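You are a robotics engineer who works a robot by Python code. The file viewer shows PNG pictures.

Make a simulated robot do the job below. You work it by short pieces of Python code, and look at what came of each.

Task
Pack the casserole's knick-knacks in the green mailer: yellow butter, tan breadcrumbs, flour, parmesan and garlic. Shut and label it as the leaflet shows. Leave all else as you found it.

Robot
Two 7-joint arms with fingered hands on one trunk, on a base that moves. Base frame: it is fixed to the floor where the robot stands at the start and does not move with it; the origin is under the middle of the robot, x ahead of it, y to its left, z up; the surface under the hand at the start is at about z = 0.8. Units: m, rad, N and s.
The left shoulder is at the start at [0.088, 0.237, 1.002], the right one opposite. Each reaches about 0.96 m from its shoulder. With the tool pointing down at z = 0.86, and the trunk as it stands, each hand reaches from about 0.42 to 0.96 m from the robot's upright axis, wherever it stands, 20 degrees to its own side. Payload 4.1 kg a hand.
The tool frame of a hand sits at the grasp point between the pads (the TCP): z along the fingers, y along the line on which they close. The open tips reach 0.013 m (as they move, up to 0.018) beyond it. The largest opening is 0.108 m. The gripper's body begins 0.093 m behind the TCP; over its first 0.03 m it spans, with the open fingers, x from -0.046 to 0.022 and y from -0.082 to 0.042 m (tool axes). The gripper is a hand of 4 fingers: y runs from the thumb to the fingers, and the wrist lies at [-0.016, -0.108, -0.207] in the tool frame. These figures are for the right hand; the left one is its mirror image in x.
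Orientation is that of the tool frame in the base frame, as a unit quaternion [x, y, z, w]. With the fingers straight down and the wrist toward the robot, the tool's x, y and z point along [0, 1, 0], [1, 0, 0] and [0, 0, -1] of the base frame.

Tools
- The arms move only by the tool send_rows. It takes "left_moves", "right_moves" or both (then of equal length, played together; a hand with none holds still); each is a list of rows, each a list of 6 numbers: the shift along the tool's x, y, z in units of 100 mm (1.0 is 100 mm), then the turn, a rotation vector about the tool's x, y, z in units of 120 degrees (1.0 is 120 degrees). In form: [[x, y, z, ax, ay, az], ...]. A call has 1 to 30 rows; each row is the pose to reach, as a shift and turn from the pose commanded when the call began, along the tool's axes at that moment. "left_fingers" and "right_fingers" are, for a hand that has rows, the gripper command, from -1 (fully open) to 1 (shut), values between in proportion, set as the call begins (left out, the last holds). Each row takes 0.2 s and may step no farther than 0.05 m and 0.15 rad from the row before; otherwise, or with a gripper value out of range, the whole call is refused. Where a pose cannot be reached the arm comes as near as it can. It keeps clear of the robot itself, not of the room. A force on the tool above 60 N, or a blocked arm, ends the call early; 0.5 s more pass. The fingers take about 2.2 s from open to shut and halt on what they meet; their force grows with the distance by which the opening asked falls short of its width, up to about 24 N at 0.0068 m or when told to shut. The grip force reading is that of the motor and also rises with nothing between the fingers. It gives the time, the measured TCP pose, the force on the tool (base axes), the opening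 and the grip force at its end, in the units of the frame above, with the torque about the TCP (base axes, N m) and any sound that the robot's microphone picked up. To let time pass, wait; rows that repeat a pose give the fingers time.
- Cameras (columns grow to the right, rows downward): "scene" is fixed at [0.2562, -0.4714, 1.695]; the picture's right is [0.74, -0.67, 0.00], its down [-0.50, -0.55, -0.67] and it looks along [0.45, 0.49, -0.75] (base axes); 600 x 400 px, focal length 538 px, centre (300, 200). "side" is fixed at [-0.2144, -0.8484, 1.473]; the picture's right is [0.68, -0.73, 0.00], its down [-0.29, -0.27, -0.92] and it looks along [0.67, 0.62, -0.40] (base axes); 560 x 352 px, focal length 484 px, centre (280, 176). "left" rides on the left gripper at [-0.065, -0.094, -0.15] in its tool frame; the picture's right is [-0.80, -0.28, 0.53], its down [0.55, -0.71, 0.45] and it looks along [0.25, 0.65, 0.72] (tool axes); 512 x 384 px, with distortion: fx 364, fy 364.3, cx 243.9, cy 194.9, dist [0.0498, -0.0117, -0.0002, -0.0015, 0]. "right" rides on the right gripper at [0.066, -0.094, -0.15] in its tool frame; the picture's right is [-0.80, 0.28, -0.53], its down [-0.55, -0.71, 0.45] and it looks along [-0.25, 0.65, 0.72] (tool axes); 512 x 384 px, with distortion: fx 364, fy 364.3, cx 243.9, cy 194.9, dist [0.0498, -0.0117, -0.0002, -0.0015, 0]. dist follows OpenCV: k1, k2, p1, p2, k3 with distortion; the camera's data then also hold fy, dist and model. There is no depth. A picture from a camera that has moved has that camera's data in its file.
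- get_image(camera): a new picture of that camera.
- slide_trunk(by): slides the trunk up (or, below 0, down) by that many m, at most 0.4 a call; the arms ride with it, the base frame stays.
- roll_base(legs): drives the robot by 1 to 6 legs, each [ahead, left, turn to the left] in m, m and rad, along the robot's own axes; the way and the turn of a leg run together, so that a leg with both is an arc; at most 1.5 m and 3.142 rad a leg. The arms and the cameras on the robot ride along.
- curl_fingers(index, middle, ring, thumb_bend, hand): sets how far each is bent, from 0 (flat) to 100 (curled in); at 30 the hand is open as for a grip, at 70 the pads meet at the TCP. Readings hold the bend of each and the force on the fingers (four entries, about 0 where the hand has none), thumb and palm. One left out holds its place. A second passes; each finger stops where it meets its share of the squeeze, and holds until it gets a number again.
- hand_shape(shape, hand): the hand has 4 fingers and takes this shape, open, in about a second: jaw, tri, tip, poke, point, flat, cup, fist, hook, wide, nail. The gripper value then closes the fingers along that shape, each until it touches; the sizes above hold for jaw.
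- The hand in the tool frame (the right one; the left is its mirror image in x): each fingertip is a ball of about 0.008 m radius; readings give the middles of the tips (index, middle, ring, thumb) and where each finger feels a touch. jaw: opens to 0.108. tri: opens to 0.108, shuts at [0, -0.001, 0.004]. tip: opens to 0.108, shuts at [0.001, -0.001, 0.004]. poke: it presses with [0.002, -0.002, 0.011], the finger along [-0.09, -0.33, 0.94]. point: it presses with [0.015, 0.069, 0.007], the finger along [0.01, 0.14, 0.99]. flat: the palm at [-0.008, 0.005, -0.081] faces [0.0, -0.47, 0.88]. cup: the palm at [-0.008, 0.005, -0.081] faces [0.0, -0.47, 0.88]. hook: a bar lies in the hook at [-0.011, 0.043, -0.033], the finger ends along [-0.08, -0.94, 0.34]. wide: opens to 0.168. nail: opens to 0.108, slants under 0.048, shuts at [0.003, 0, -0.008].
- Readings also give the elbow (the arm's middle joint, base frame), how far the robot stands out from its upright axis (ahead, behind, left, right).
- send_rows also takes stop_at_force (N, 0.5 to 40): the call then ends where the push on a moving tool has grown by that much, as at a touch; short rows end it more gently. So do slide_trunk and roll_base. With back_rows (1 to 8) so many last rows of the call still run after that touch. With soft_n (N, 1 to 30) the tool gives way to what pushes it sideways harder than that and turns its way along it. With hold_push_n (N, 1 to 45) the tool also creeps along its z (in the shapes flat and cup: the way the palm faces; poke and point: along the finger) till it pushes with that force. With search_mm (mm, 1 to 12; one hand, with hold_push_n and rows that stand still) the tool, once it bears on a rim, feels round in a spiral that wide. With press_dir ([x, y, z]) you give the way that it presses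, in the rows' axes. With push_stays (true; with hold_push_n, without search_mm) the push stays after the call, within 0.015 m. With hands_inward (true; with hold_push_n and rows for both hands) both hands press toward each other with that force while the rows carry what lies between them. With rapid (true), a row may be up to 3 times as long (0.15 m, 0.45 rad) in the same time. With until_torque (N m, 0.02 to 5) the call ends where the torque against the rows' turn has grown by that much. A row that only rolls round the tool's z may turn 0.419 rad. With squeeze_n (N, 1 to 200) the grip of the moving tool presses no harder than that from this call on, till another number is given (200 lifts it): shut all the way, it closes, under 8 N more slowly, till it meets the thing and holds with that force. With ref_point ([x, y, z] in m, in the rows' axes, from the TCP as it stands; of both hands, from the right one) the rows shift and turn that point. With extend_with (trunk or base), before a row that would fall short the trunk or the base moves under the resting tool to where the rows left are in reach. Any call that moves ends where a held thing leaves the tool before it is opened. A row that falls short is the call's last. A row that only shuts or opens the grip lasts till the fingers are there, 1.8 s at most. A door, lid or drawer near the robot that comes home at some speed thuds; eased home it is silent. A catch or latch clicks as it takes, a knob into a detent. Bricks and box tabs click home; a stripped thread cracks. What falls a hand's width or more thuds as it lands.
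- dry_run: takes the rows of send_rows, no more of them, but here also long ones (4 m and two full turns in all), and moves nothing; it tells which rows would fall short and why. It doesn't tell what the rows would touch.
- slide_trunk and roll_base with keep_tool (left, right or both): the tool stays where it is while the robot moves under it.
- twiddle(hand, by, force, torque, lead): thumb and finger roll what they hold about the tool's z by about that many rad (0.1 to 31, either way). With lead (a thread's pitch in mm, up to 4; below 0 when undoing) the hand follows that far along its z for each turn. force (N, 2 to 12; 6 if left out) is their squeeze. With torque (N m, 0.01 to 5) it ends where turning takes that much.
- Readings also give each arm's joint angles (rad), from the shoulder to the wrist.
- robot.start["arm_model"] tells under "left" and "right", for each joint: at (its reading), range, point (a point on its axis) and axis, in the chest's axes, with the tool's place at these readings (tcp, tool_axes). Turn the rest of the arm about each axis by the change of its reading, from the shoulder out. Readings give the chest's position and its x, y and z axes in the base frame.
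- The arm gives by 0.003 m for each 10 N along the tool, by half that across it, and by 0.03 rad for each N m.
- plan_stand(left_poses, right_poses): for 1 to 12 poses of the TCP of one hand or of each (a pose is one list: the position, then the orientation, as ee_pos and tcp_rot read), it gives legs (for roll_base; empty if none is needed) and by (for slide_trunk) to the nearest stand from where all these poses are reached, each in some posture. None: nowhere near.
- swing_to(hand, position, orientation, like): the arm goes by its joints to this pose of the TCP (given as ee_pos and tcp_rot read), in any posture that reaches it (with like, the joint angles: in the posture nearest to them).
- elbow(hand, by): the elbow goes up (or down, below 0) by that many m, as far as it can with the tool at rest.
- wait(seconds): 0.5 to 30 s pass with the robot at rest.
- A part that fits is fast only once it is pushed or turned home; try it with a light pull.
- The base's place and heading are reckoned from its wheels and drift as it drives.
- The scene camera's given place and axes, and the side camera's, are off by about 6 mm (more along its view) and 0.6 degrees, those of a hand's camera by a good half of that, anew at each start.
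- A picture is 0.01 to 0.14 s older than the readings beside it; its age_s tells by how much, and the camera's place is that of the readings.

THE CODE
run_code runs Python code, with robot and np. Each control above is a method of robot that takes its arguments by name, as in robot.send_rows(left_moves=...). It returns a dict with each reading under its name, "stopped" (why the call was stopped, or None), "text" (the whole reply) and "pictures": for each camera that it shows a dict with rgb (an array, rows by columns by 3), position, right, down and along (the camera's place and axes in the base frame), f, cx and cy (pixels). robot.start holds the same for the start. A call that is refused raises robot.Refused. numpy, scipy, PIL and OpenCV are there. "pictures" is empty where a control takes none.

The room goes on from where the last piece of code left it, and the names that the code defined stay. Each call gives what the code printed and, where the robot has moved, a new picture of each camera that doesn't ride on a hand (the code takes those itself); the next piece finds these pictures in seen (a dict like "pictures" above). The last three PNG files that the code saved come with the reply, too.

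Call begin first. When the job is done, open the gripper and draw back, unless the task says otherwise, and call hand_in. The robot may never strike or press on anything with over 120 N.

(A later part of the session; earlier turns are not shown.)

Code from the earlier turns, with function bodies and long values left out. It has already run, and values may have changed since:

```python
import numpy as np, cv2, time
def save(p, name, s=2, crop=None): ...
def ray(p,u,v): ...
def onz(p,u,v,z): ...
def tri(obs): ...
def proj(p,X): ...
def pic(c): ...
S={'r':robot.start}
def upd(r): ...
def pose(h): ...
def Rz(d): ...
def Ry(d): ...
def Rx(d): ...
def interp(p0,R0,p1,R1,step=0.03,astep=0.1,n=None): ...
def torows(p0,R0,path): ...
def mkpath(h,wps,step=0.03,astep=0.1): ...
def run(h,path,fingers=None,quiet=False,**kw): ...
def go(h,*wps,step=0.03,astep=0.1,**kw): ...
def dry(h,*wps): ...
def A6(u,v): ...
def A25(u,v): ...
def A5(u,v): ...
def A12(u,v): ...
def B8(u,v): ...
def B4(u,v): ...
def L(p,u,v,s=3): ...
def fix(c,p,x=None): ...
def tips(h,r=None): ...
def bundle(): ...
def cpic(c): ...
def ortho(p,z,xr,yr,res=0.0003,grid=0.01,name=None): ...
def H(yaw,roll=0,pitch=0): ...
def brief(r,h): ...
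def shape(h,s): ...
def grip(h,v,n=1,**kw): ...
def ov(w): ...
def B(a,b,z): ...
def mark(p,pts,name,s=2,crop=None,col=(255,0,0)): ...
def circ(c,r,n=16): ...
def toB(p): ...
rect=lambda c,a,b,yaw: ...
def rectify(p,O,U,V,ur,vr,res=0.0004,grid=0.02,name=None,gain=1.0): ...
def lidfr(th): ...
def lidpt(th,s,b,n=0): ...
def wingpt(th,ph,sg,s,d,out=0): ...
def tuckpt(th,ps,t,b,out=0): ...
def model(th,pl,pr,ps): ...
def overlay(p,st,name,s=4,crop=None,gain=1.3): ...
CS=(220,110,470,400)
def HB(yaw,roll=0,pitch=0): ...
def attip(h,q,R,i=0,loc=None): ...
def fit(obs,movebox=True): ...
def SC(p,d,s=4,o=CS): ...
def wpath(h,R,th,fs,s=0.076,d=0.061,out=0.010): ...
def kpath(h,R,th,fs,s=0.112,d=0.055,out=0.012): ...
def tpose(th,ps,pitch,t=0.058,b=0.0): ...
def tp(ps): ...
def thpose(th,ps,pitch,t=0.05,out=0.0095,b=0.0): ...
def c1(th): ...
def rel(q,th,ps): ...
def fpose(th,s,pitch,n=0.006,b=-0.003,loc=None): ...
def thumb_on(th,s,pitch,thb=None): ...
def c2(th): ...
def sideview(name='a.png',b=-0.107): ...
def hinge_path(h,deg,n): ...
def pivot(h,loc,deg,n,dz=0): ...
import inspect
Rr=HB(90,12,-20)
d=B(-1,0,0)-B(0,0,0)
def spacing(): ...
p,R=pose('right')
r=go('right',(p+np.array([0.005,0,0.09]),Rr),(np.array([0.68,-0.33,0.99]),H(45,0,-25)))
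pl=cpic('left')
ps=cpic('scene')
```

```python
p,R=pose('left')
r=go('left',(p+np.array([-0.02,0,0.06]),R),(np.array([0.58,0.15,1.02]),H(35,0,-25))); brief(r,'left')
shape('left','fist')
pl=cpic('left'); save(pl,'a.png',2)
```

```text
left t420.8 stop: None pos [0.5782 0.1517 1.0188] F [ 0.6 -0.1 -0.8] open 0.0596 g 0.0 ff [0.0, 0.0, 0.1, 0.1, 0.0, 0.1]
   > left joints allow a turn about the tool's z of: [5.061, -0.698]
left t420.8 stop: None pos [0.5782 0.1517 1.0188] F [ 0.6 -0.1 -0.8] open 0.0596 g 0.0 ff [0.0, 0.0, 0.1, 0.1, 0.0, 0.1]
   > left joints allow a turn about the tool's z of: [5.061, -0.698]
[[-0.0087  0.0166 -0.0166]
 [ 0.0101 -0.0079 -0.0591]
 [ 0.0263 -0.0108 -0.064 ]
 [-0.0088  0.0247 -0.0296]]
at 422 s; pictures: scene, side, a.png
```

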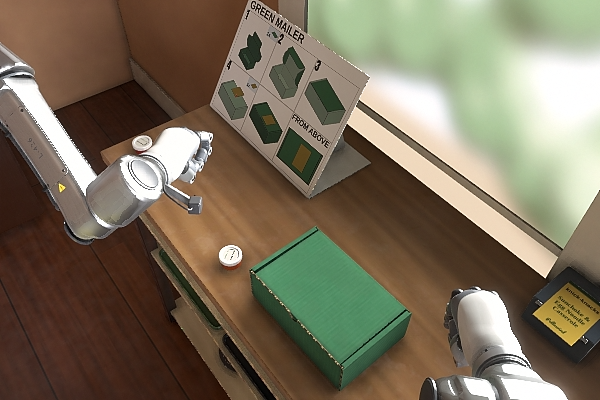

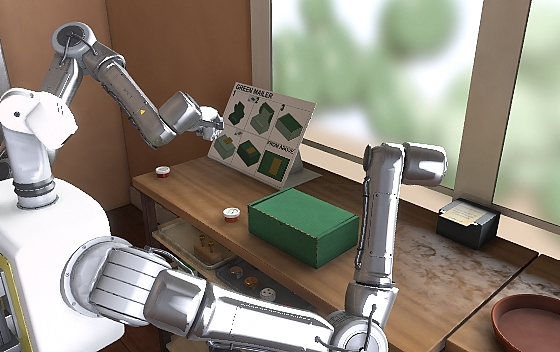

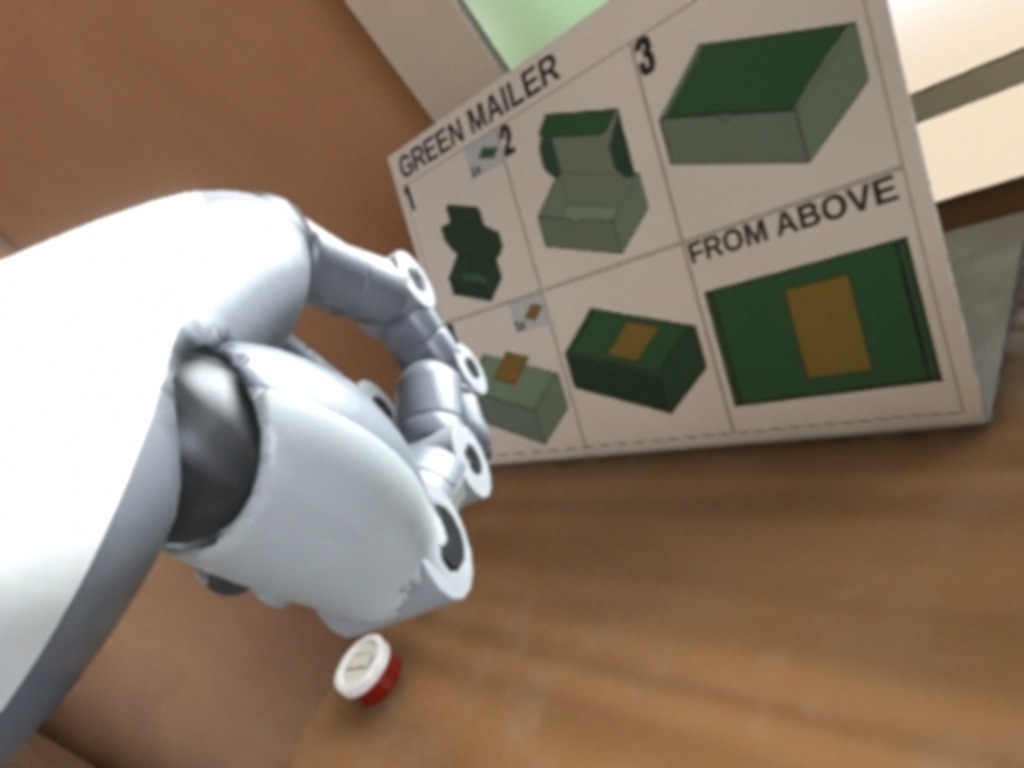

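```python
import cv2
from PIL import Image
K=np.array([[364,0,243.9],[0,364.3,194.9],[0,0,1]]); dist=np.array([0.0498,-0.0117,-0.0002,-0.0015,0])
def und(P): return cv2.undistortPoints(np.array(P,float).reshape(-1,1,2),K,dist,P=K).reshape(-1,2)
bx=(np.array([(706,293),(907,238),(941,380),(736,405)])+0.5)/2-0.5
lb=(np.array([(786,290),(849,275),(872,372),(808,379)])+0.5)/2-0.5
Hm,_=cv2.findHomography(und(bx),np.array([(-122.5,78.5),(122.5,78.5),(122.5,-78.5),(-122.5,-78.5)]))
print(cv2.perspectiveTransform(und(lb).reshape(-1,1,2),Hm).reshape(-1,2).round(1))
img=cv2.undistort(pl['rgb'],K,dist)
Hw,_=cv2.findHomography(und(bx),np.array([(900,400),(1267,400),(1267,635),(900,635)],float))
out=cv2.warpPerspective(img,Hw,(1400,760),flags=cv2.INTER_CUBIC)
Image.fromarray(np.clip(out*1.5,0,255).astype(np.uint8)).save('a.png')
```

```text
[[-16.5  56.4]
 [ 57.8  55.5]
 [ 56.7 -59.3]
 [-17.5 -56.9]]
at 422 s; pictures: a.png
```

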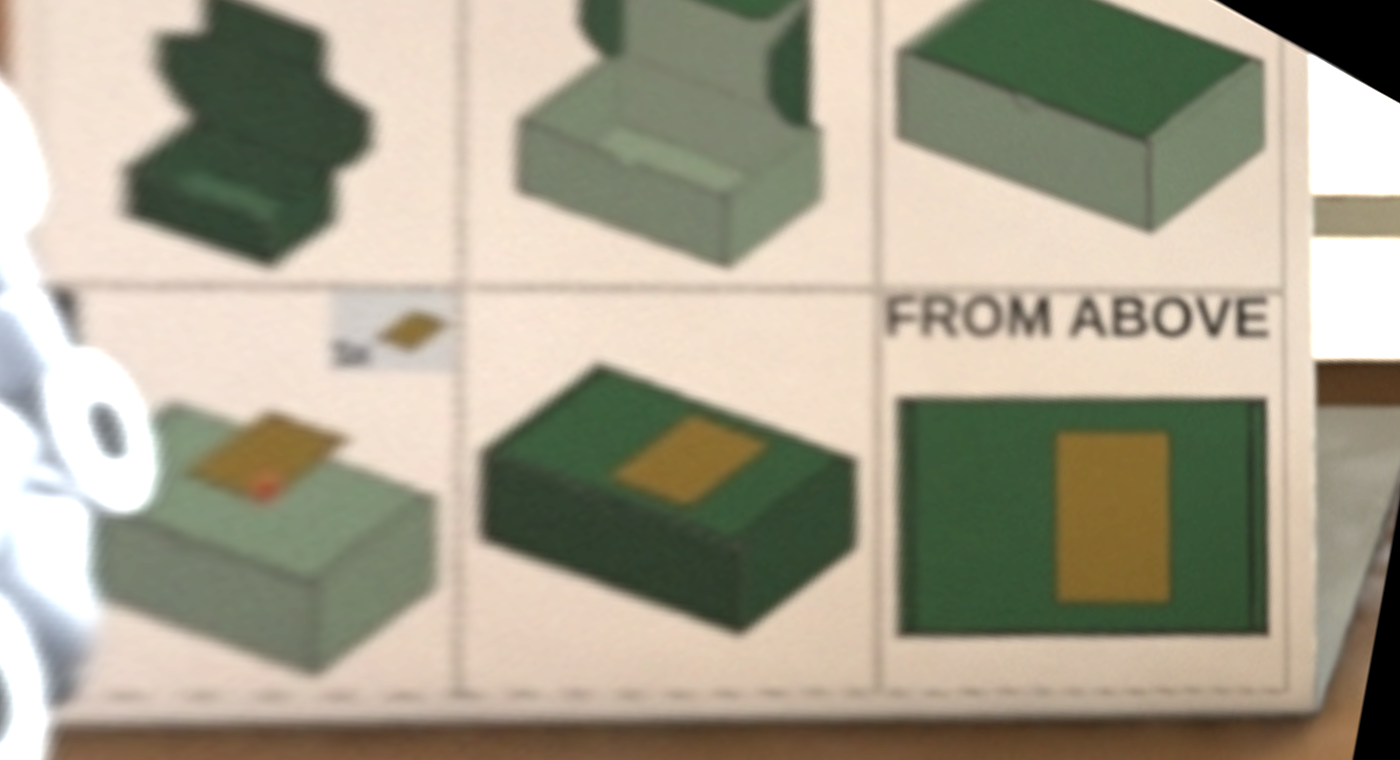

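```python
LABT=dict(a=-0.0005,b=-0.020)
shape('right','tri')
w=(np.array([0.74,-0.47,0.97]),H(0,0,-15))
print(dry('right',w)['text'])
r=go('right',w); 
pr=cpic('right'); save(pr,'a.png',2); P1=pr
ps=cpic('scene'); save(ps,'b.png',8,(500,250,600,380))
pd=cpic('side'); save(pd,'c.png',10,(425,185,515,260))
```

```text
[[ 0.0092  0.0608  0.004 ]
 [-0.0106  0.0564  0.0041]
 [-0.0265 -0.0075 -0.0588]
 [-0.0074 -0.0584  0.0024]]
every row is in reach
right fingertips at the last pose, as now bent (base frame): [[0.801, -0.461, 0.982], [0.8, -0.48, 0.982], [0.718, -0.497, 1.025], [0.683, -0.477, 0.952]]
every row is in reach
right fingertips at the last pose, as now bent (base frame): [[0.801, -0.461, 0.982], [0.8, -0.48, 0.982], [0.718, -0.497, 1.025], [0.683, -0.477, 0.952]]
right t425.7 stop: None pos [ 0.7407 -0.4719  0.9697] F [ 0.3 -1.1 -0.9] open 0.1053 g 0.1 ff [0.0, 0.0, 0.0, 0.0, 0.0, 0.1]
   > right joints allow a turn about the tool's z of: [1.222, -1.571]
at 426 s; pictures: scene, side, a.png, b.png, c.png
```

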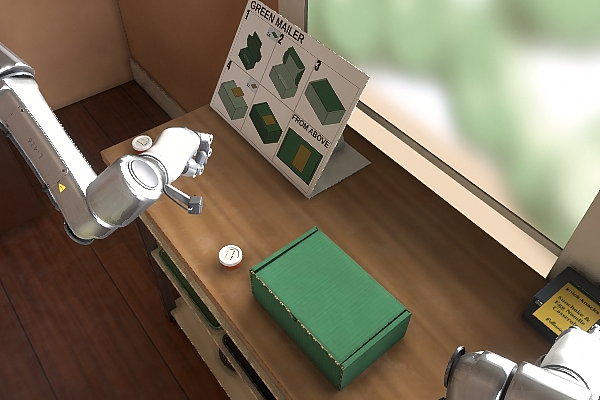

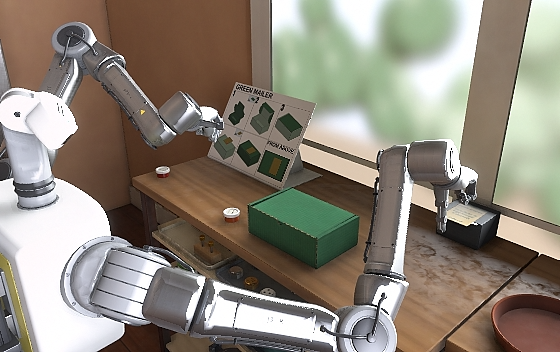

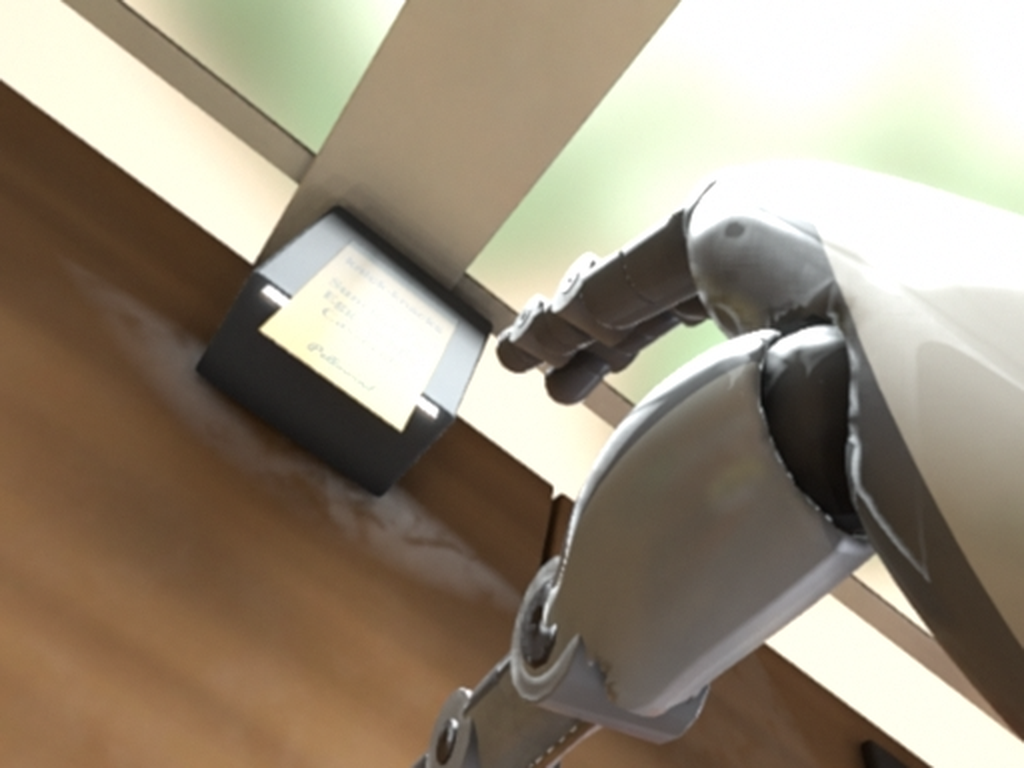

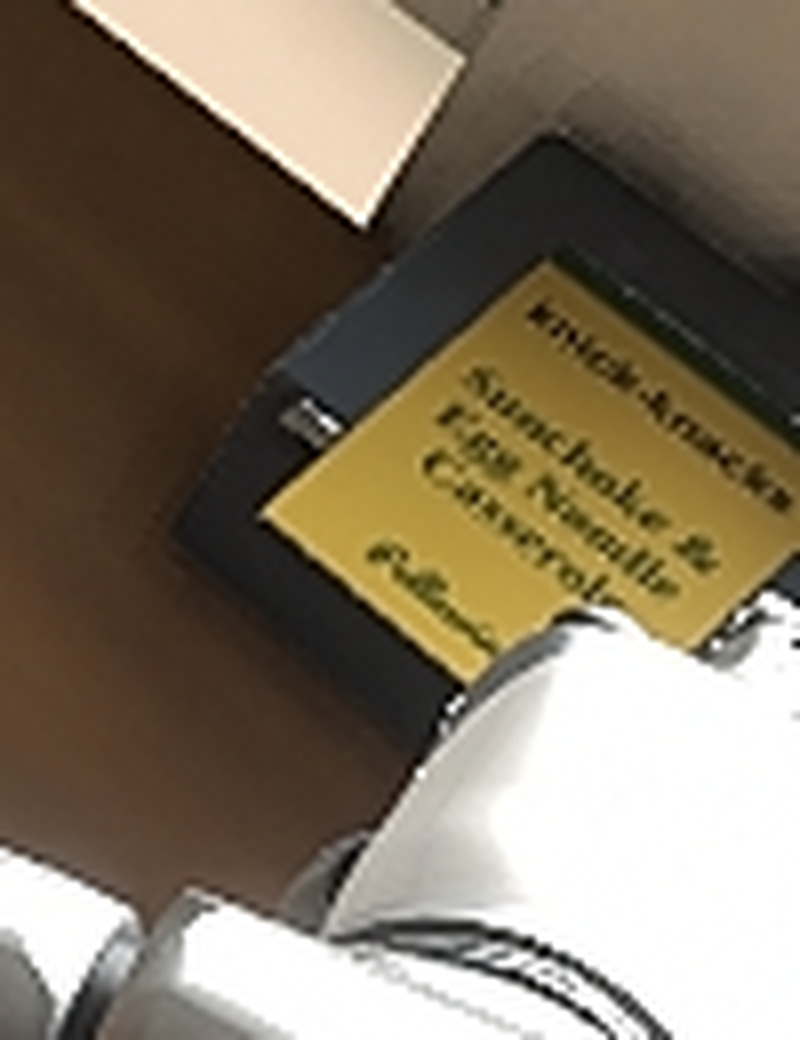

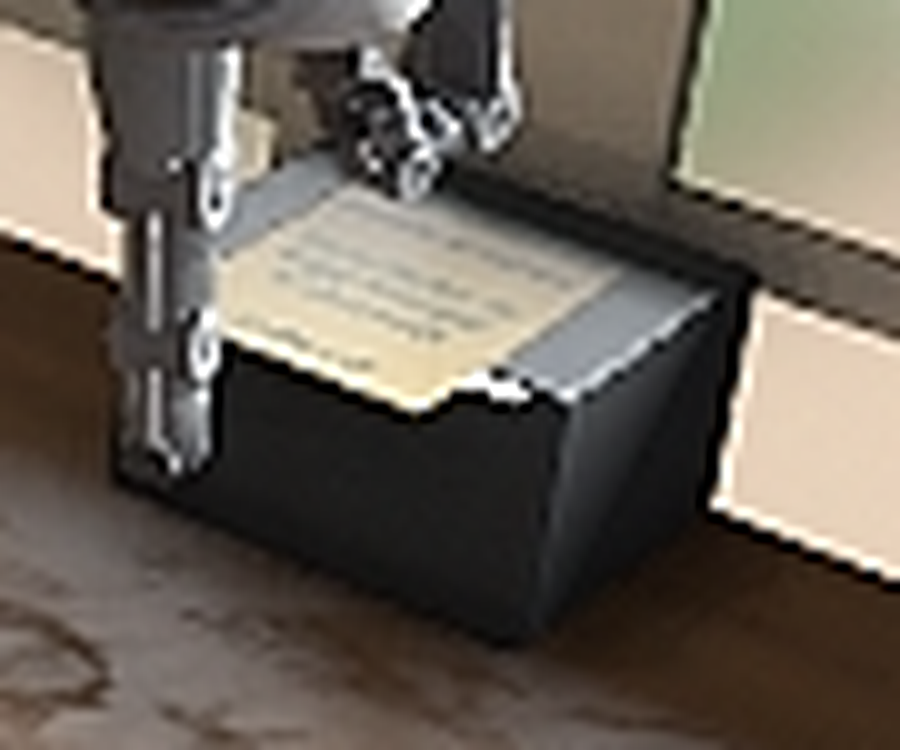

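```python
w=(np.array([0.79,-0.50,0.915]),H(5,0,-28))
r=go('right',w); print(r['right_elbow'], r['right_joint angles'])
P2=cpic('right'); save(P2,'a.png',2)
am=robot.start['arm_model']['right']
print(am)
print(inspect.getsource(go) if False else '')
```

```text
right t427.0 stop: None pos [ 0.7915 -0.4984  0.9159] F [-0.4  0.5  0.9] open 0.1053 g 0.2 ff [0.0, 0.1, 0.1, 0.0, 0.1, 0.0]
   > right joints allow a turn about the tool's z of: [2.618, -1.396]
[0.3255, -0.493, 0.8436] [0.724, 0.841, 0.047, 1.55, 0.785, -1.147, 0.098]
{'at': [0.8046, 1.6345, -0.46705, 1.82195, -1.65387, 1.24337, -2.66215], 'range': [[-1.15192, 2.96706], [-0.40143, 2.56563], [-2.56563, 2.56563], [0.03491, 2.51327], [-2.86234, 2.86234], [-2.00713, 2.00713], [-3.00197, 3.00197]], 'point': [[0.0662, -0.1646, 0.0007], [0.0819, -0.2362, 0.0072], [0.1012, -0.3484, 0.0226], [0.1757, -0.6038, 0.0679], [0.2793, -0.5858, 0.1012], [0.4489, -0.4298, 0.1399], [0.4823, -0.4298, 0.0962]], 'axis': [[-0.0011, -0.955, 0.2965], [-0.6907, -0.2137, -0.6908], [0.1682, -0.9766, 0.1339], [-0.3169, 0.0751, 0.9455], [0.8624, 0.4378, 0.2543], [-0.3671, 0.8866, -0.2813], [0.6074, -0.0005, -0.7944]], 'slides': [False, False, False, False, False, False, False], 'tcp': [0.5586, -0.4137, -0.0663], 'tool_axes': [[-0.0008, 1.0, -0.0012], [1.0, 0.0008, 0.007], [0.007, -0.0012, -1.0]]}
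at 427 s; pictures: scene, side, a.png
```

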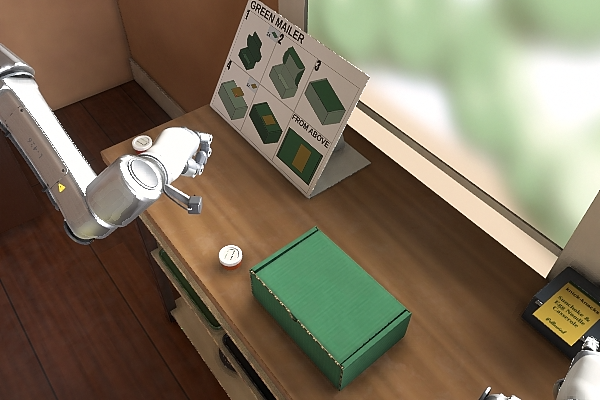

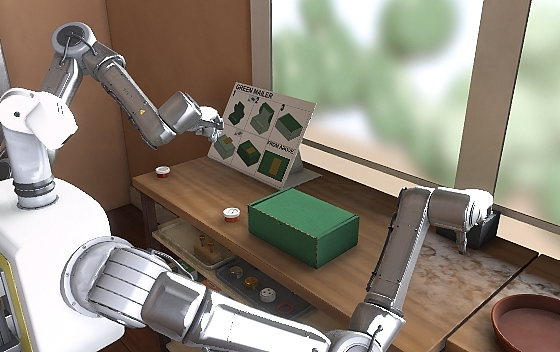

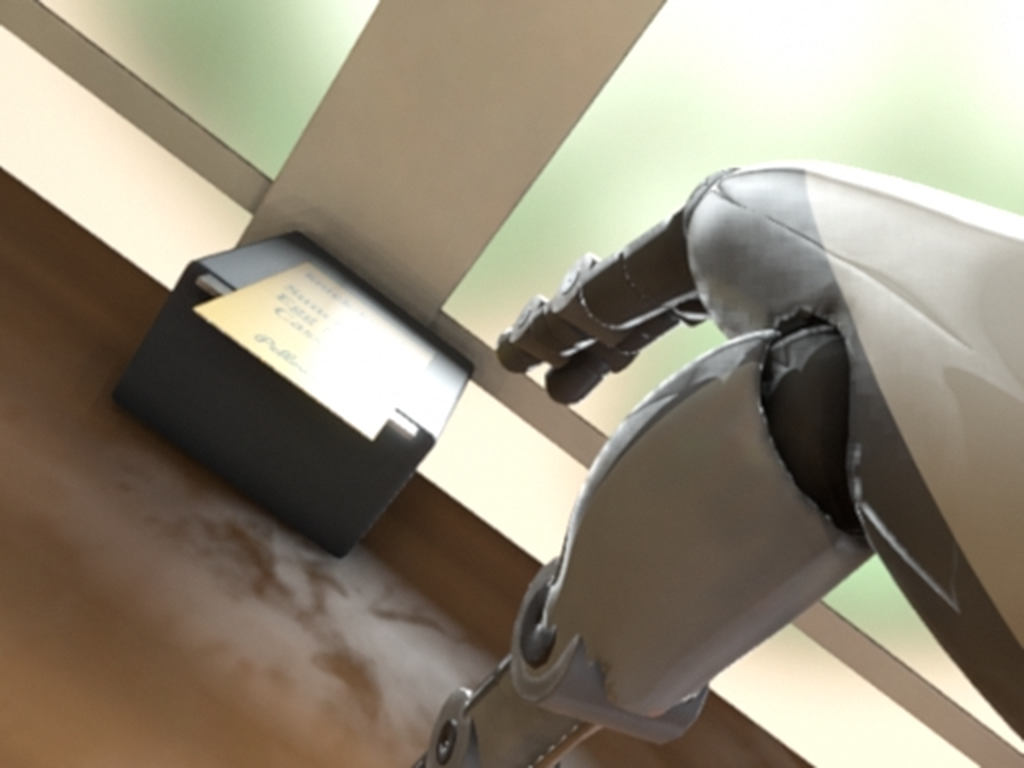

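```python
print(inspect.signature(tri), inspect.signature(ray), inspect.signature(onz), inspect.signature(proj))
ps=cpic('scene'); save(ps,'b.png',8,(505,250,600,380))
save(P1,'a.png',6,(85,90,265,260)); save(P2,'c.png',5,(45,100,255,290))
```

```text
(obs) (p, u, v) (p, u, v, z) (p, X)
at 427 s; pictures: b.png, a.png, c.png
```

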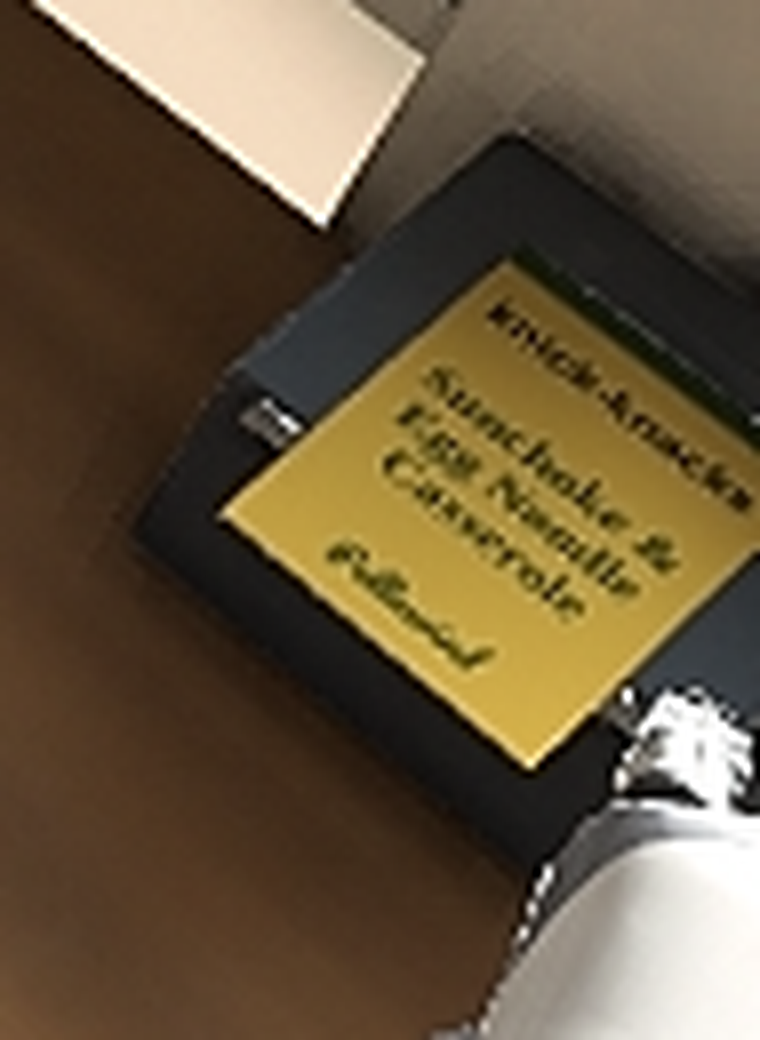

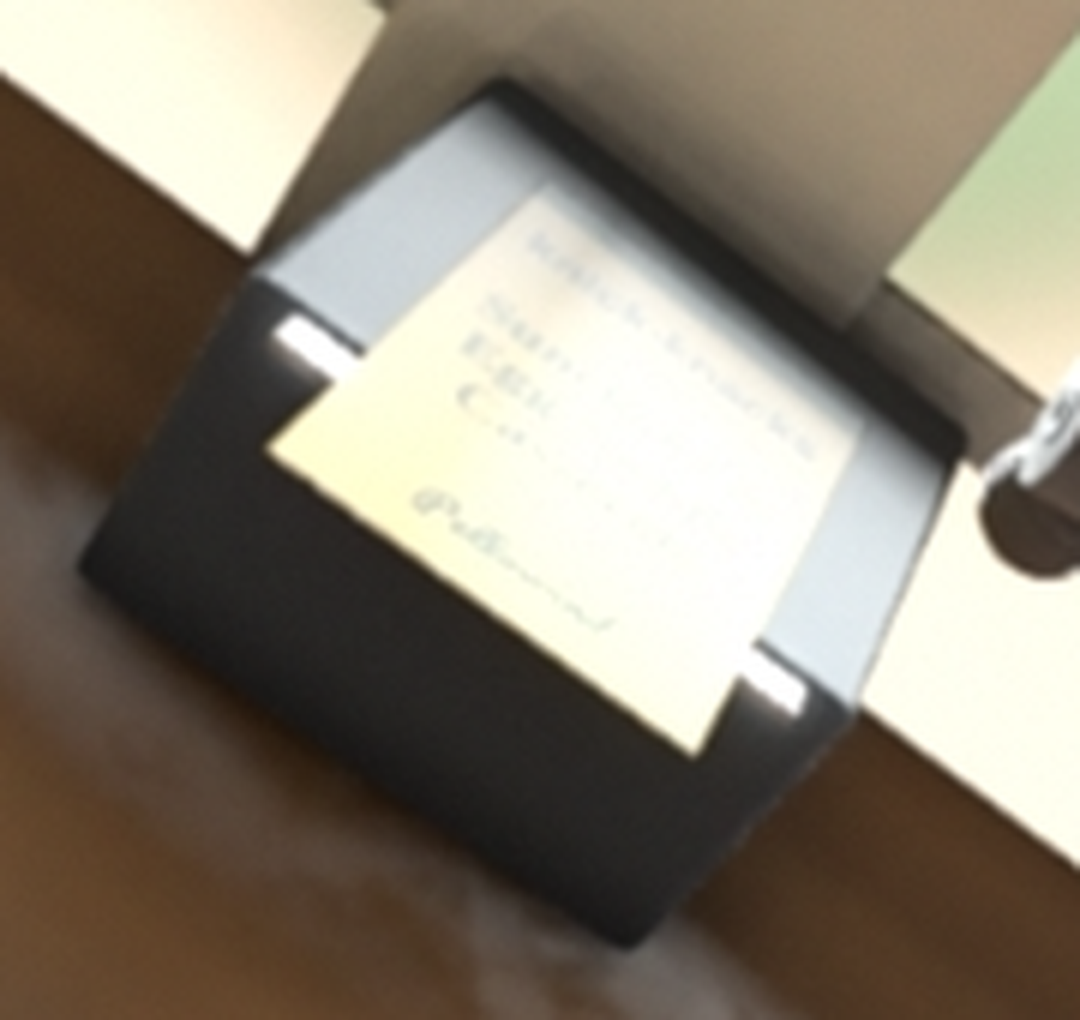

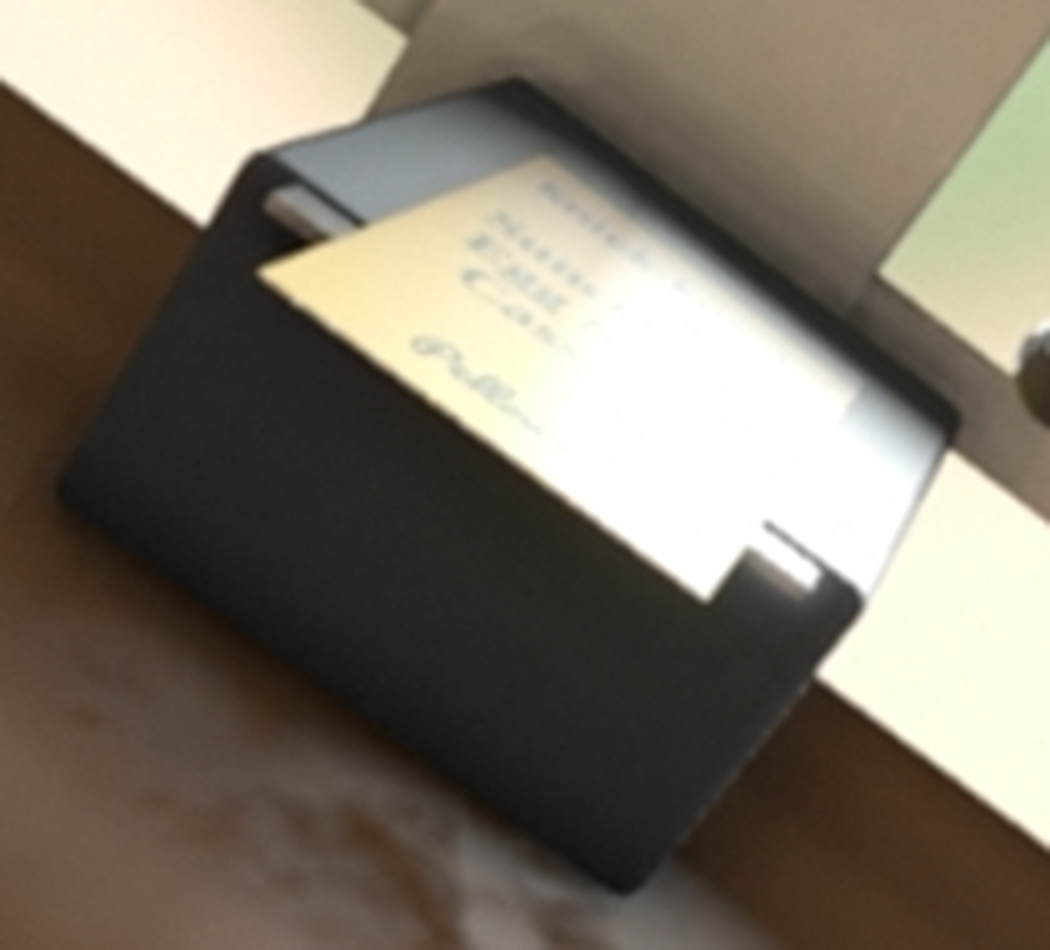

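```python
def cp(uv,s,o): return ((uv[0]+0.5)/s-0.5+o[0],(uv[1]+0.5)/s-0.5+o[1])
obsd=dict(FL=[(ps,cp((219,515),8,(505,250))),(P1,cp((265,451),6,(85,90))),(P2,cp((254,271),5,(45,100)))],
 FR=[(ps,cp((531,772),8,(505,250))),(P1,cp((696,760),6,(85,90))),(P2,cp((707,604),5,(45,100)))],
 BL=[(ps,cp((520,247),8,(505,250))),(P1,cp((548,183),6,(85,90))),(P2,cp((545,155),5,(45,100)))],
 barL=[(ps,cp((255,412),8,(505,250))),(P1,cp((283,328),6,(85,90))),(P2,cp((275,198),5,(45,100)))],
 barR=[(P1,cp((800,700),6,(85,90))),(P2,cp((812,585),5,(45,100)))],
 dFLb=[(ps,cp((132,535),8,(505,250))),(P1,cp((78,572),6,(85,90))),(P2,cp((55,492),5,(45,100)))],
 dFRb=[(P1,cp((628,953),6,(85,90))),(P2,cp((627,897),5,(45,100)))])
L={}
for k,ob in obsd.items():
    try:
        res=tri([(p,u,v) for p,(u,v) in ob])
    except Exception as e:
        res=tri(ob)
    print(k,res)
    L[k]=np.array(res[0] if isinstance(res,tuple) else res)
    print('   reproj',[np.round(np.array(proj(p,L[k])).ravel()[:2]-np.array(uv),1) for p,uv in ob])
print(np.linalg.norm(L['FL']-L['FR']),np.linalg.norm(L['FL']-L['BL']))
e=L['BL']-L['FL']; print(np.degrees(np.arctan2(e[1],e[0]))); e=L['FL']-L['FR']; print(np.degrees(np.arctan2(-e[0],e[1])))
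from scipy.spatial.transform import Rotation as Rot
from scipy.optimize import least_squares
def FK(h,q,r=None):
    r=r or S['r']; am=robot.start['arm_model'][h]
    C=np.array(r['chest position']); A=np.array(r['chest axes']).T
    Rm=np.eye(3); t=np.zeros(3); pts=[]
    for i in range(7):
        ax=np.array(am['axis'][i]); pt=np.array(am['point'][i])
        pts.append(Rm@pt+t)
        Ri=Rot.from_rotvec(ax*(q[i]-am['at'][i])).as_matrix()
        t=t+Rm@(pt-Ri@pt); Rm=Rm@Ri
    p=Rm@np.array(am['tcp'])+t; Rt=Rm@np.array(am['tool_axes']).T
    return A@p+C, Rot.from_matrix(A@Rt), np.array([A@x+C for x in pts])
p,R,pts=FK('right',S['r']['right_joint angles']); print(p,pose('right')[0],(R.inv()*pose('right')[1]).magnitude(),pts.round(3),S['r']['right_elbow'])
```

```text
FL (array([ 0.871 , -0.392 ,  0.8772]), array([0.0006, 0.0003, 0.0007]))
   reproj [array([0.3, 0.2]), array([ 0.2, -0.3]), array([-1.1, -0.1])]
FR (array([ 0.865 , -0.468 ,  0.8769]), array([0.0006, 0.0006, 0.0005]))
   reproj [array([0.1, 0.4]), array([ 0.3, -0.6]), array([-0.7, -0.1])]
BL (array([ 0.9843, -0.4012,  0.8752]), array([0.001 , 0.0015, 0.0007]))
   reproj [array([0.5, 0.4]), array([-1.3, -0.4]), array([ 0.6, -0.2])]
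barL (array([ 0.9025, -0.3826,  0.8734]), array([0.0001, 0.0003, 0.0002]))
   reproj [array([ 0., -0.]), array([-0.3,  0.1]), array([ 0.3, -0.1])]
barR (array([ 0.8946, -0.4821,  0.8743]), array([0.0003, 0.0003]))
   reproj [array([0.3, 0. ]), array([-0.4, -0.1])]
dFLb (array([ 0.9066, -0.3748,  0.8041]), array([0.001 , 0.0003, 0.0009]))
   reproj [array([0.5, 0.3]), array([-0.1, -0.3]), array([-1.2, -0.1])]
dFRb (array([ 0.893 , -0.4899,  0.8072]), array([0.0006, 0.0006]))
   reproj [array([0.5, 0. ]), array([-0.7, -0. ])]
0.0762201189379759 0.1137643094898883
-4.618760147473778
-4.484484327519551
[ 0.7862 -0.4975  0.9198] [ 0.7915 -0.4984  0.9159] 0.0031094999176201755 [[ 0.069 -0.166  0.996]
 [ 0.083 -0.238  1.001]
 [ 0.149 -0.316  0.948]
 [ 0.324 -0.494  0.845]
 [ 0.42  -0.5    0.899]
 [ 0.595 -0.531  1.051]
 [ 0.645 -0.526  1.028]] [0.3255, -0.493, 0.8436]
at 427 s; pictures: none, as the robot has not moved
```

```python
rng=np.random.default_rng(0)
def IK(h,p,R,q0,w=0.01):
    lim=np.array(robot.start['arm_model'][h]['range'])
    def f(q):
        pp,RR,_=FK(h,q)
        return np.r_[(pp-p)*10,(R.inv()*RR).as_rotvec()*2,w*(q-q0)]
    s=least_squares(f,np.clip(q0,lim[:,0]+0.051,lim[:,1]-0.051),bounds=(lim[:,0]+0.05,lim[:,1]-0.05),max_nfev=60)
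    err=np.linalg.norm(s.fun[:6]); return s.x,err
def sols(h,p,R,n=14):
    lim=np.array(robot.start['arm_model'][h]['range']); out=[]
    for k in range(n):
        q0=np.array(S['r'][h+'_joint angles']) if k==0 else lim[:,0]+(lim[:,1]-lim[:,0])*(0.15+0.7*rng.random(7))
        q,e=IK(h,p,R,q0,0.003)
        if e<0.01:
            m=np.min(np.minimum(q-lim[:,0],lim[:,1]-q)); out.append((round(m,2),q.round(2),FK(h,q)[2][3].round(2),FK(h,q)[2][5].round(2)))
    return sorted(out,key=lambda x:-x[0])
LY=-4.55
lf=(L['FL']+L['FR'])/2; le=np.array([np.cos(np.radians(LY)),np.sin(np.radians(LY)),0])
pg=lf+le*0.010
import time; t0=time.time()
for name,p,R in [('disp up',pg,H(LY,180,-90)),('box up',np.array([0.595,-0.143,0.915]),H(-2,180,-105)),
                 ('disp dn',pg,H(LY,0,-62)),('box dn',np.array([0.595,-0.143,0.915]),H(-2,0,-70))]:
    print(name)
    for s in sols('right',p,R,10)[:5]: print('  ',s)
print(time.time()-t0)
```

```text
disp up
   (np.float64(1.02), array([ 1.29,  1.16, -1.44,  1.48,  0.79, -0.69, -1.98]), array([ 0.35, -0.51,  1.02]), array([ 0.67, -0.4 ,  0.99]))
   (np.float64(0.92), array([ 1.41,  1.18, -1.65,  1.48,  0.78, -0.6 , -1.86]), array([ 0.36, -0.51,  1.05]), array([ 0.67, -0.4 ,  0.99]))
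   (np.float64(0.88), array([ 1.14,  1.12, -1.18,  1.47,  0.77, -0.79, -2.12]), array([ 0.35, -0.51,  0.98]), array([ 0.67, -0.4 ,  0.99]))
   (np.float64(0.77), array([ 1.11,  1.07, -0.85,  1.13, -2.09,  0.82,  0.44]), array([ 0.36, -0.51,  0.97]), array([ 0.67, -0.4 ,  0.99]))
   (np.float64(0.65), array([ 1.  ,  0.99, -0.6 ,  1.14, -2.21,  0.92,  0.36]), array([ 0.36, -0.5 ,  0.94]), array([ 0.67, -0.4 ,  0.99]))
box up
   (np.float64(0.41), array([ 1.85,  1.05, -1.55,  2.11, -1.91,  1.3 ,  1.57]), array([ 0.38, -0.43,  1.17]), array([ 0.42, -0.12,  1.07]))
   (np.float64(0.4), array([ 1.6 ,  1.03, -1.23,  2.11, -1.97,  1.5 ,  1.48]), array([ 0.39, -0.45,  1.11]), array([ 0.42, -0.12,  1.07]))
   (np.float64(0.17), array([ 1.24,  0.87, -0.75,  2.12, -2.14,  1.84,  1.28]), array([ 0.41, -0.44,  0.98]), array([ 0.42, -0.12,  1.07]))
   (np.float64(0.06), array([ 1.21,  0.89, -0.97,  2.45,  0.94, -1.86, -1.5 ]), array([ 0.41, -0.45,  0.97]), array([ 0.42, -0.12,  1.07]))
   (np.float64(0.06), array([ 1.23,  0.91, -0.99,  2.45,  0.95, -1.84, -1.48]), array([ 0.41, -0.45,  0.98]), array([ 0.42, -0.12,  1.07]))
disp dn
   (np.float64(0.9), array([ 0.65,  0.5 , -0.04,  1.27, -0.25, -0.24,  0.73]), array([ 0.33, -0.39,  0.75]), array([ 0.64, -0.43,  0.88]))
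   (np.float64(0.69), array([ 0.7 ,  0.29,  0.27,  1.38,  0.25, -0.39, -0.1 ]), array([ 0.35, -0.32,  0.74]), array([ 0.64, -0.43,  0.88]))
   (np.float64(0.62), array([ 0.73,  0.22,  0.38,  1.41,  0.35, -0.45, -0.31]), array([ 0.36, -0.3 ,  0.74]), array([ 0.64, -0.43,  0.88]))
   (np.float64(0.62), array([ 0.84,  1.03, -0.9 ,  1.15, -1.04, -0.44,  2.38]), array([ 0.32, -0.52,  0.9 ]), array([ 0.64, -0.43,  0.88]))
   (np.float64(0.42), array([ 1.04,  1.13, -1.3 ,  1.16, -0.96, -0.58,  2.59]), array([ 0.33, -0.53,  0.95]), array([ 0.64, -0.43,  0.88]))
box dn
   (np.float64(0.26), array([ 0.26,  0.25, -0.55,  2.25, -0.91, -0.9 ,  0.89]), array([ 0.2 , -0.31,  0.64]), array([ 0.36, -0.15,  0.88]))
   (np.float64(0.26), array([ 0.45,  0.59, -0.8 ,  2.26, -0.93, -1.2 ,  1.23]), array([ 0.26, -0.42,  0.71]), array([ 0.36, -0.15,  0.88]))
   (np.float64(0.26), array([ 0.33,  0.4 , -0.64,  2.25, -0.93, -1.02,  1.04]), array([ 0.23, -0.36,  0.66]), array([ 0.36, -0.15,  0.88]))
   (np.float64(0.26), array([ 0.24,  0.19, -0.52,  2.25, -0.89, -0.86,  0.83]), array([ 0.19, -0.29,  0.63]), array([ 0.36, -0.15,  0.88]))
   (np.float64(0.25), array([ 0.16, -0.08, -0.39,  2.26, -0.77, -0.68,  0.48]), array([ 0.16, -0.19,  0.62]), array([ 0.36, -0.15,  0.88]))
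3.621514081954956
at 427 s; pictures: none, as the robot has not moved
```

```python
r=go('right',(np.array([0.74,-0.47,1.08]),H(0,0,-40)),fingers=ov(0.03)); print(r['right_elbow'],r['right_joint angles'])
pt=np.array([0.76,-0.43,1.06]); Rup=H(LY,180,-90)
q,e=IK('right',pt,Rup,np.array([1.4,1.2,-1.2,1.6,-2.0,0.9,0.8])); print(q.round(2),e,FK('right',q)[2].round(2))
q0=np.array(S['r']['right_joint angles'])
for s in np.linspace(0,1,9):
    p_,R_,pts=FK('right',q0+(q-q0)*s); print(round(s,2),p_.round(2),pts[3].round(2),pts[5].round(2))
```

```text
right t428.7 stop: None pos [ 0.7388 -0.469   1.0777] F [-0.7 -0.4  0.3] open 0.0373 g 2.2 ff [0.0, 0.1, 0.0, 0.1, 0.0, 0.0]
   > right joints allow a turn about the tool's z of: [3.316, -3.316]
[0.3391, -0.4993, 0.8835] [0.817, 0.892, 0.117, 1.817, 0.658, -1.297, 0.318]
[ 1.48  1.46 -1.13  1.53 -1.82  1.01  0.6 ] 3.6454156870160356e-05 [[ 0.07 -0.17  1.  ]
 [ 0.09 -0.23  1.01]
 [ 0.14 -0.34  1.04]
 [ 0.27 -0.56  1.11]
 [ 0.38 -0.54  1.14]
 [ 0.56 -0.4   1.17]
 [ 0.6  -0.4   1.14]]
0.0 [ 0.73 -0.47  1.08] [ 0.34 -0.5   0.88] [ 0.52 -0.48  1.17]
0.12 [ 0.75 -0.47  1.19] [ 0.34 -0.51  0.92] [ 0.52 -0.45  1.2 ]
0.25 [ 0.74 -0.44  1.29] [ 0.34 -0.52  0.95] [ 0.52 -0.42  1.22]
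0.38 [ 0.72 -0.37  1.35] [ 0.34 -0.52  0.98] [ 0.52 -0.38  1.23]
0.5 [ 0.7  -0.28  1.36] [ 0.33 -0.53  1.01] [ 0.52 -0.36  1.23]
0.62 [ 0.71 -0.22  1.31] [ 0.32 -0.54  1.04] [ 0.53 -0.34  1.22]
0.75 [ 0.74 -0.22  1.21] [ 0.31 -0.55  1.07] [ 0.54 -0.35  1.21]
0.88 [ 0.76 -0.3   1.12] [ 0.29 -0.55  1.09] [ 0.55 -0.36  1.19]
1.0 [ 0.76 -0.43  1.06] [ 0.27 -0.56  1.11] [ 0.56 -0.4   1.17]
at 429 s; pictures: scene, side
```

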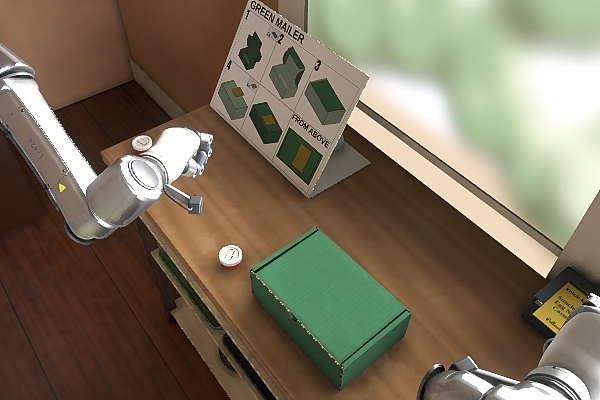

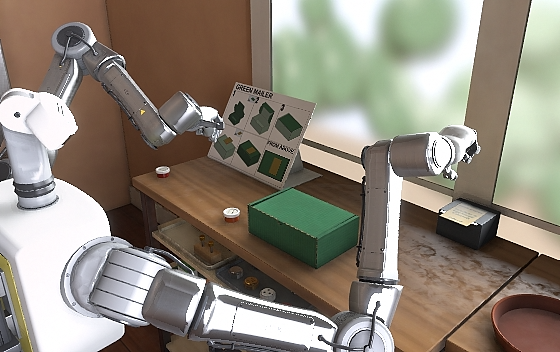

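```python
try:
    r=robot.swing_to(hand='right',position=list(map(float,pt)),orientation=list(map(float,Rup.as_quat())),like=list(map(float,q))); upd(r); brief(r,'right'); print(r['right_joint angles'],r['right_elbow'])
except robot.Refused as e: print('refused',e)
pr=cpic('right'); save(pr,'a.png',2)
```

```text
right t432.9 stop: None pos [ 0.7609 -0.4301  1.0606] F [ 0.9 -0.2  0.3] open 0.0298 g 0.0 ff [0.1, 0.0, 0.0, 0.0, 0.0, 0.0]
[1.431, 1.459, -1.054, 1.543, -1.838, 1.038, 0.599] [0.272, -0.5601, 1.1077]
at 433 s; pictures: scene, side, a.png
```

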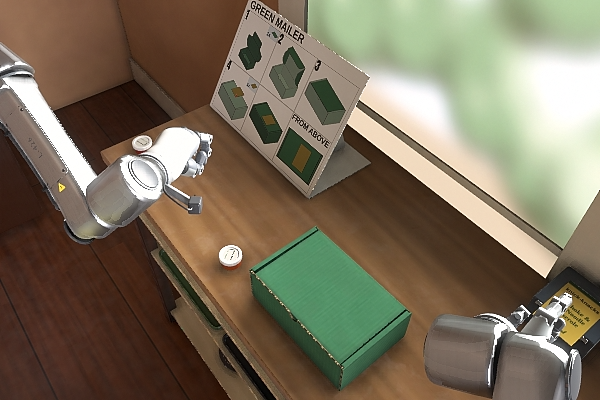

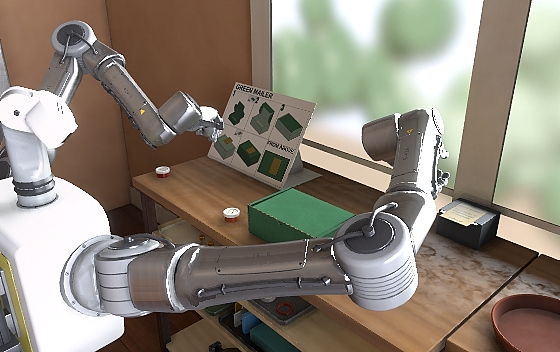

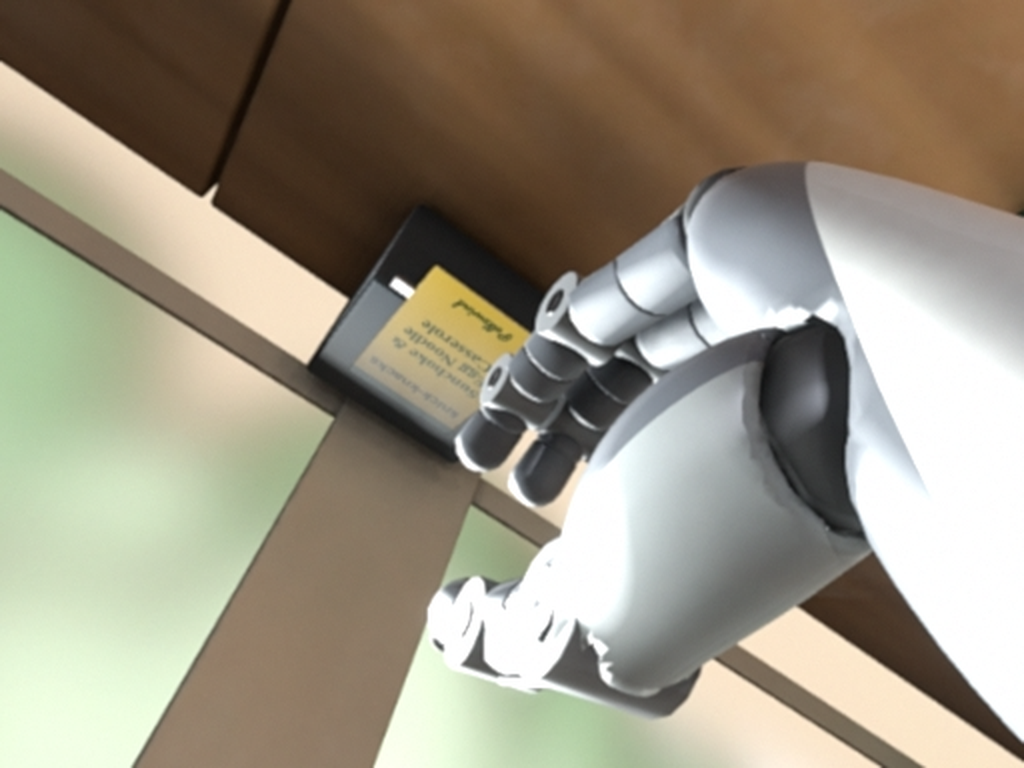

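```python
for w_ in (0.02,0.01,):
    r=grip('right',ov(w_),3); print(w_,r['right_opening'],r['right_fingertips'])
r=grip('right',1,3,squeeze_n=8); print(r['right_opening'],r['right_fingertips'],r['right_finger forces'],r.get('right_touch'),r['right_bend'])
pr=cpic('right'); save(pr,'a.png',4,(170,160,370,360))
r=grip('right',ov(0.03),3); print(r['right_opening'],r['right_fingertips'])
ps=cpic('scene'); save(ps,'b.png',4,CS)
```

```text
right t434.6 stop: None pos [ 0.7609 -0.4301  1.0607] F [ 0.  -0.5  0.6] open 0.0193 g 0.1 ff [0.1, 0.1, 0.0, 0.0, 0.0, 0.1]
   > left_mean force: [-0.15, 0.23, -0.23]
   > right_mean force: [-0.2, 0.11, 0.0]
   > right joints allow a turn about the tool's z of: [4.189, -1.571]
0.02 0.0193 [[0.0095, 0.0175, 0.0047], [-0.0089, 0.0178, 0.0039], [-0.0277, -0.0074, -0.0591], [-0.0013, -0.0183, 0.0035]]
right t435.9 stop: None pos [ 0.7609 -0.4301  1.0607] F [-0.4  0.2  0.3] open 0.0098 g 0.2 ff [0.0, 0.0, 0.0, 0.0, 0.0, 0.1]
   > left_mean force: [0.01, 0.05, 0.02]
   > right_mean force: [-0.11, -0.03, 0.12]
   > right joints allow a turn about the tool's z of: [4.189, -1.571]
0.01 0.0098 [[0.0087, 0.0128, 0.005], [-0.009, 0.0124, 0.0044], [-0.0264, -0.0081, -0.0599], [0.0001, -0.0131, 0.0025]]
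right t437.2 stop: None pos [ 0.7609 -0.4301  1.0607] F [ 0.2 -0.4 -0.6] open 0.0 g 7.6 ff [0.0, 0.0, 0.0, 0.1, 0.0, 0.1]
   > left_mean force: [0.02, 0.16, -0.02]
   > right_mean force: [0.03, 0.02, 0.02]
   > right joints allow a turn about the tool's z of: [4.189, -1.571]
0.0 [[0.0084, 0.0041, 0.0042], [-0.0096, 0.0016, 0.0035], [-0.0265, -0.0075, -0.0639], [0.0023, -0.0052, 0.0028]] [0.0, 0.0, 0.0, 0.1, 0.0, 0.1] None [71.0, 71.0, 98.0, 70.0]
right t438.9 stop: None pos [ 0.7609 -0.4301  1.0607] F [ 1.1  0.6 -0.1] open 0.0289 g 0.0 ff [0.0, 0.1, 0.1, 0.0, 0.1, 0.0]
   > left_mean force: [0.09, -0.03, -0.06]
   > right_mean force: [-0.05, 0.04, 0.01]
   > right joints allow a turn about the tool's z of: [4.189, -1.571]
0.0289 [[0.0105, 0.0239, 0.0042], [-0.0102, 0.023, 0.0036], [-0.0272, -0.0077, -0.0603], [-0.0015, -0.0231, 0.0031]]
at 439 s; pictures: scene, side, a.png, b.png
```

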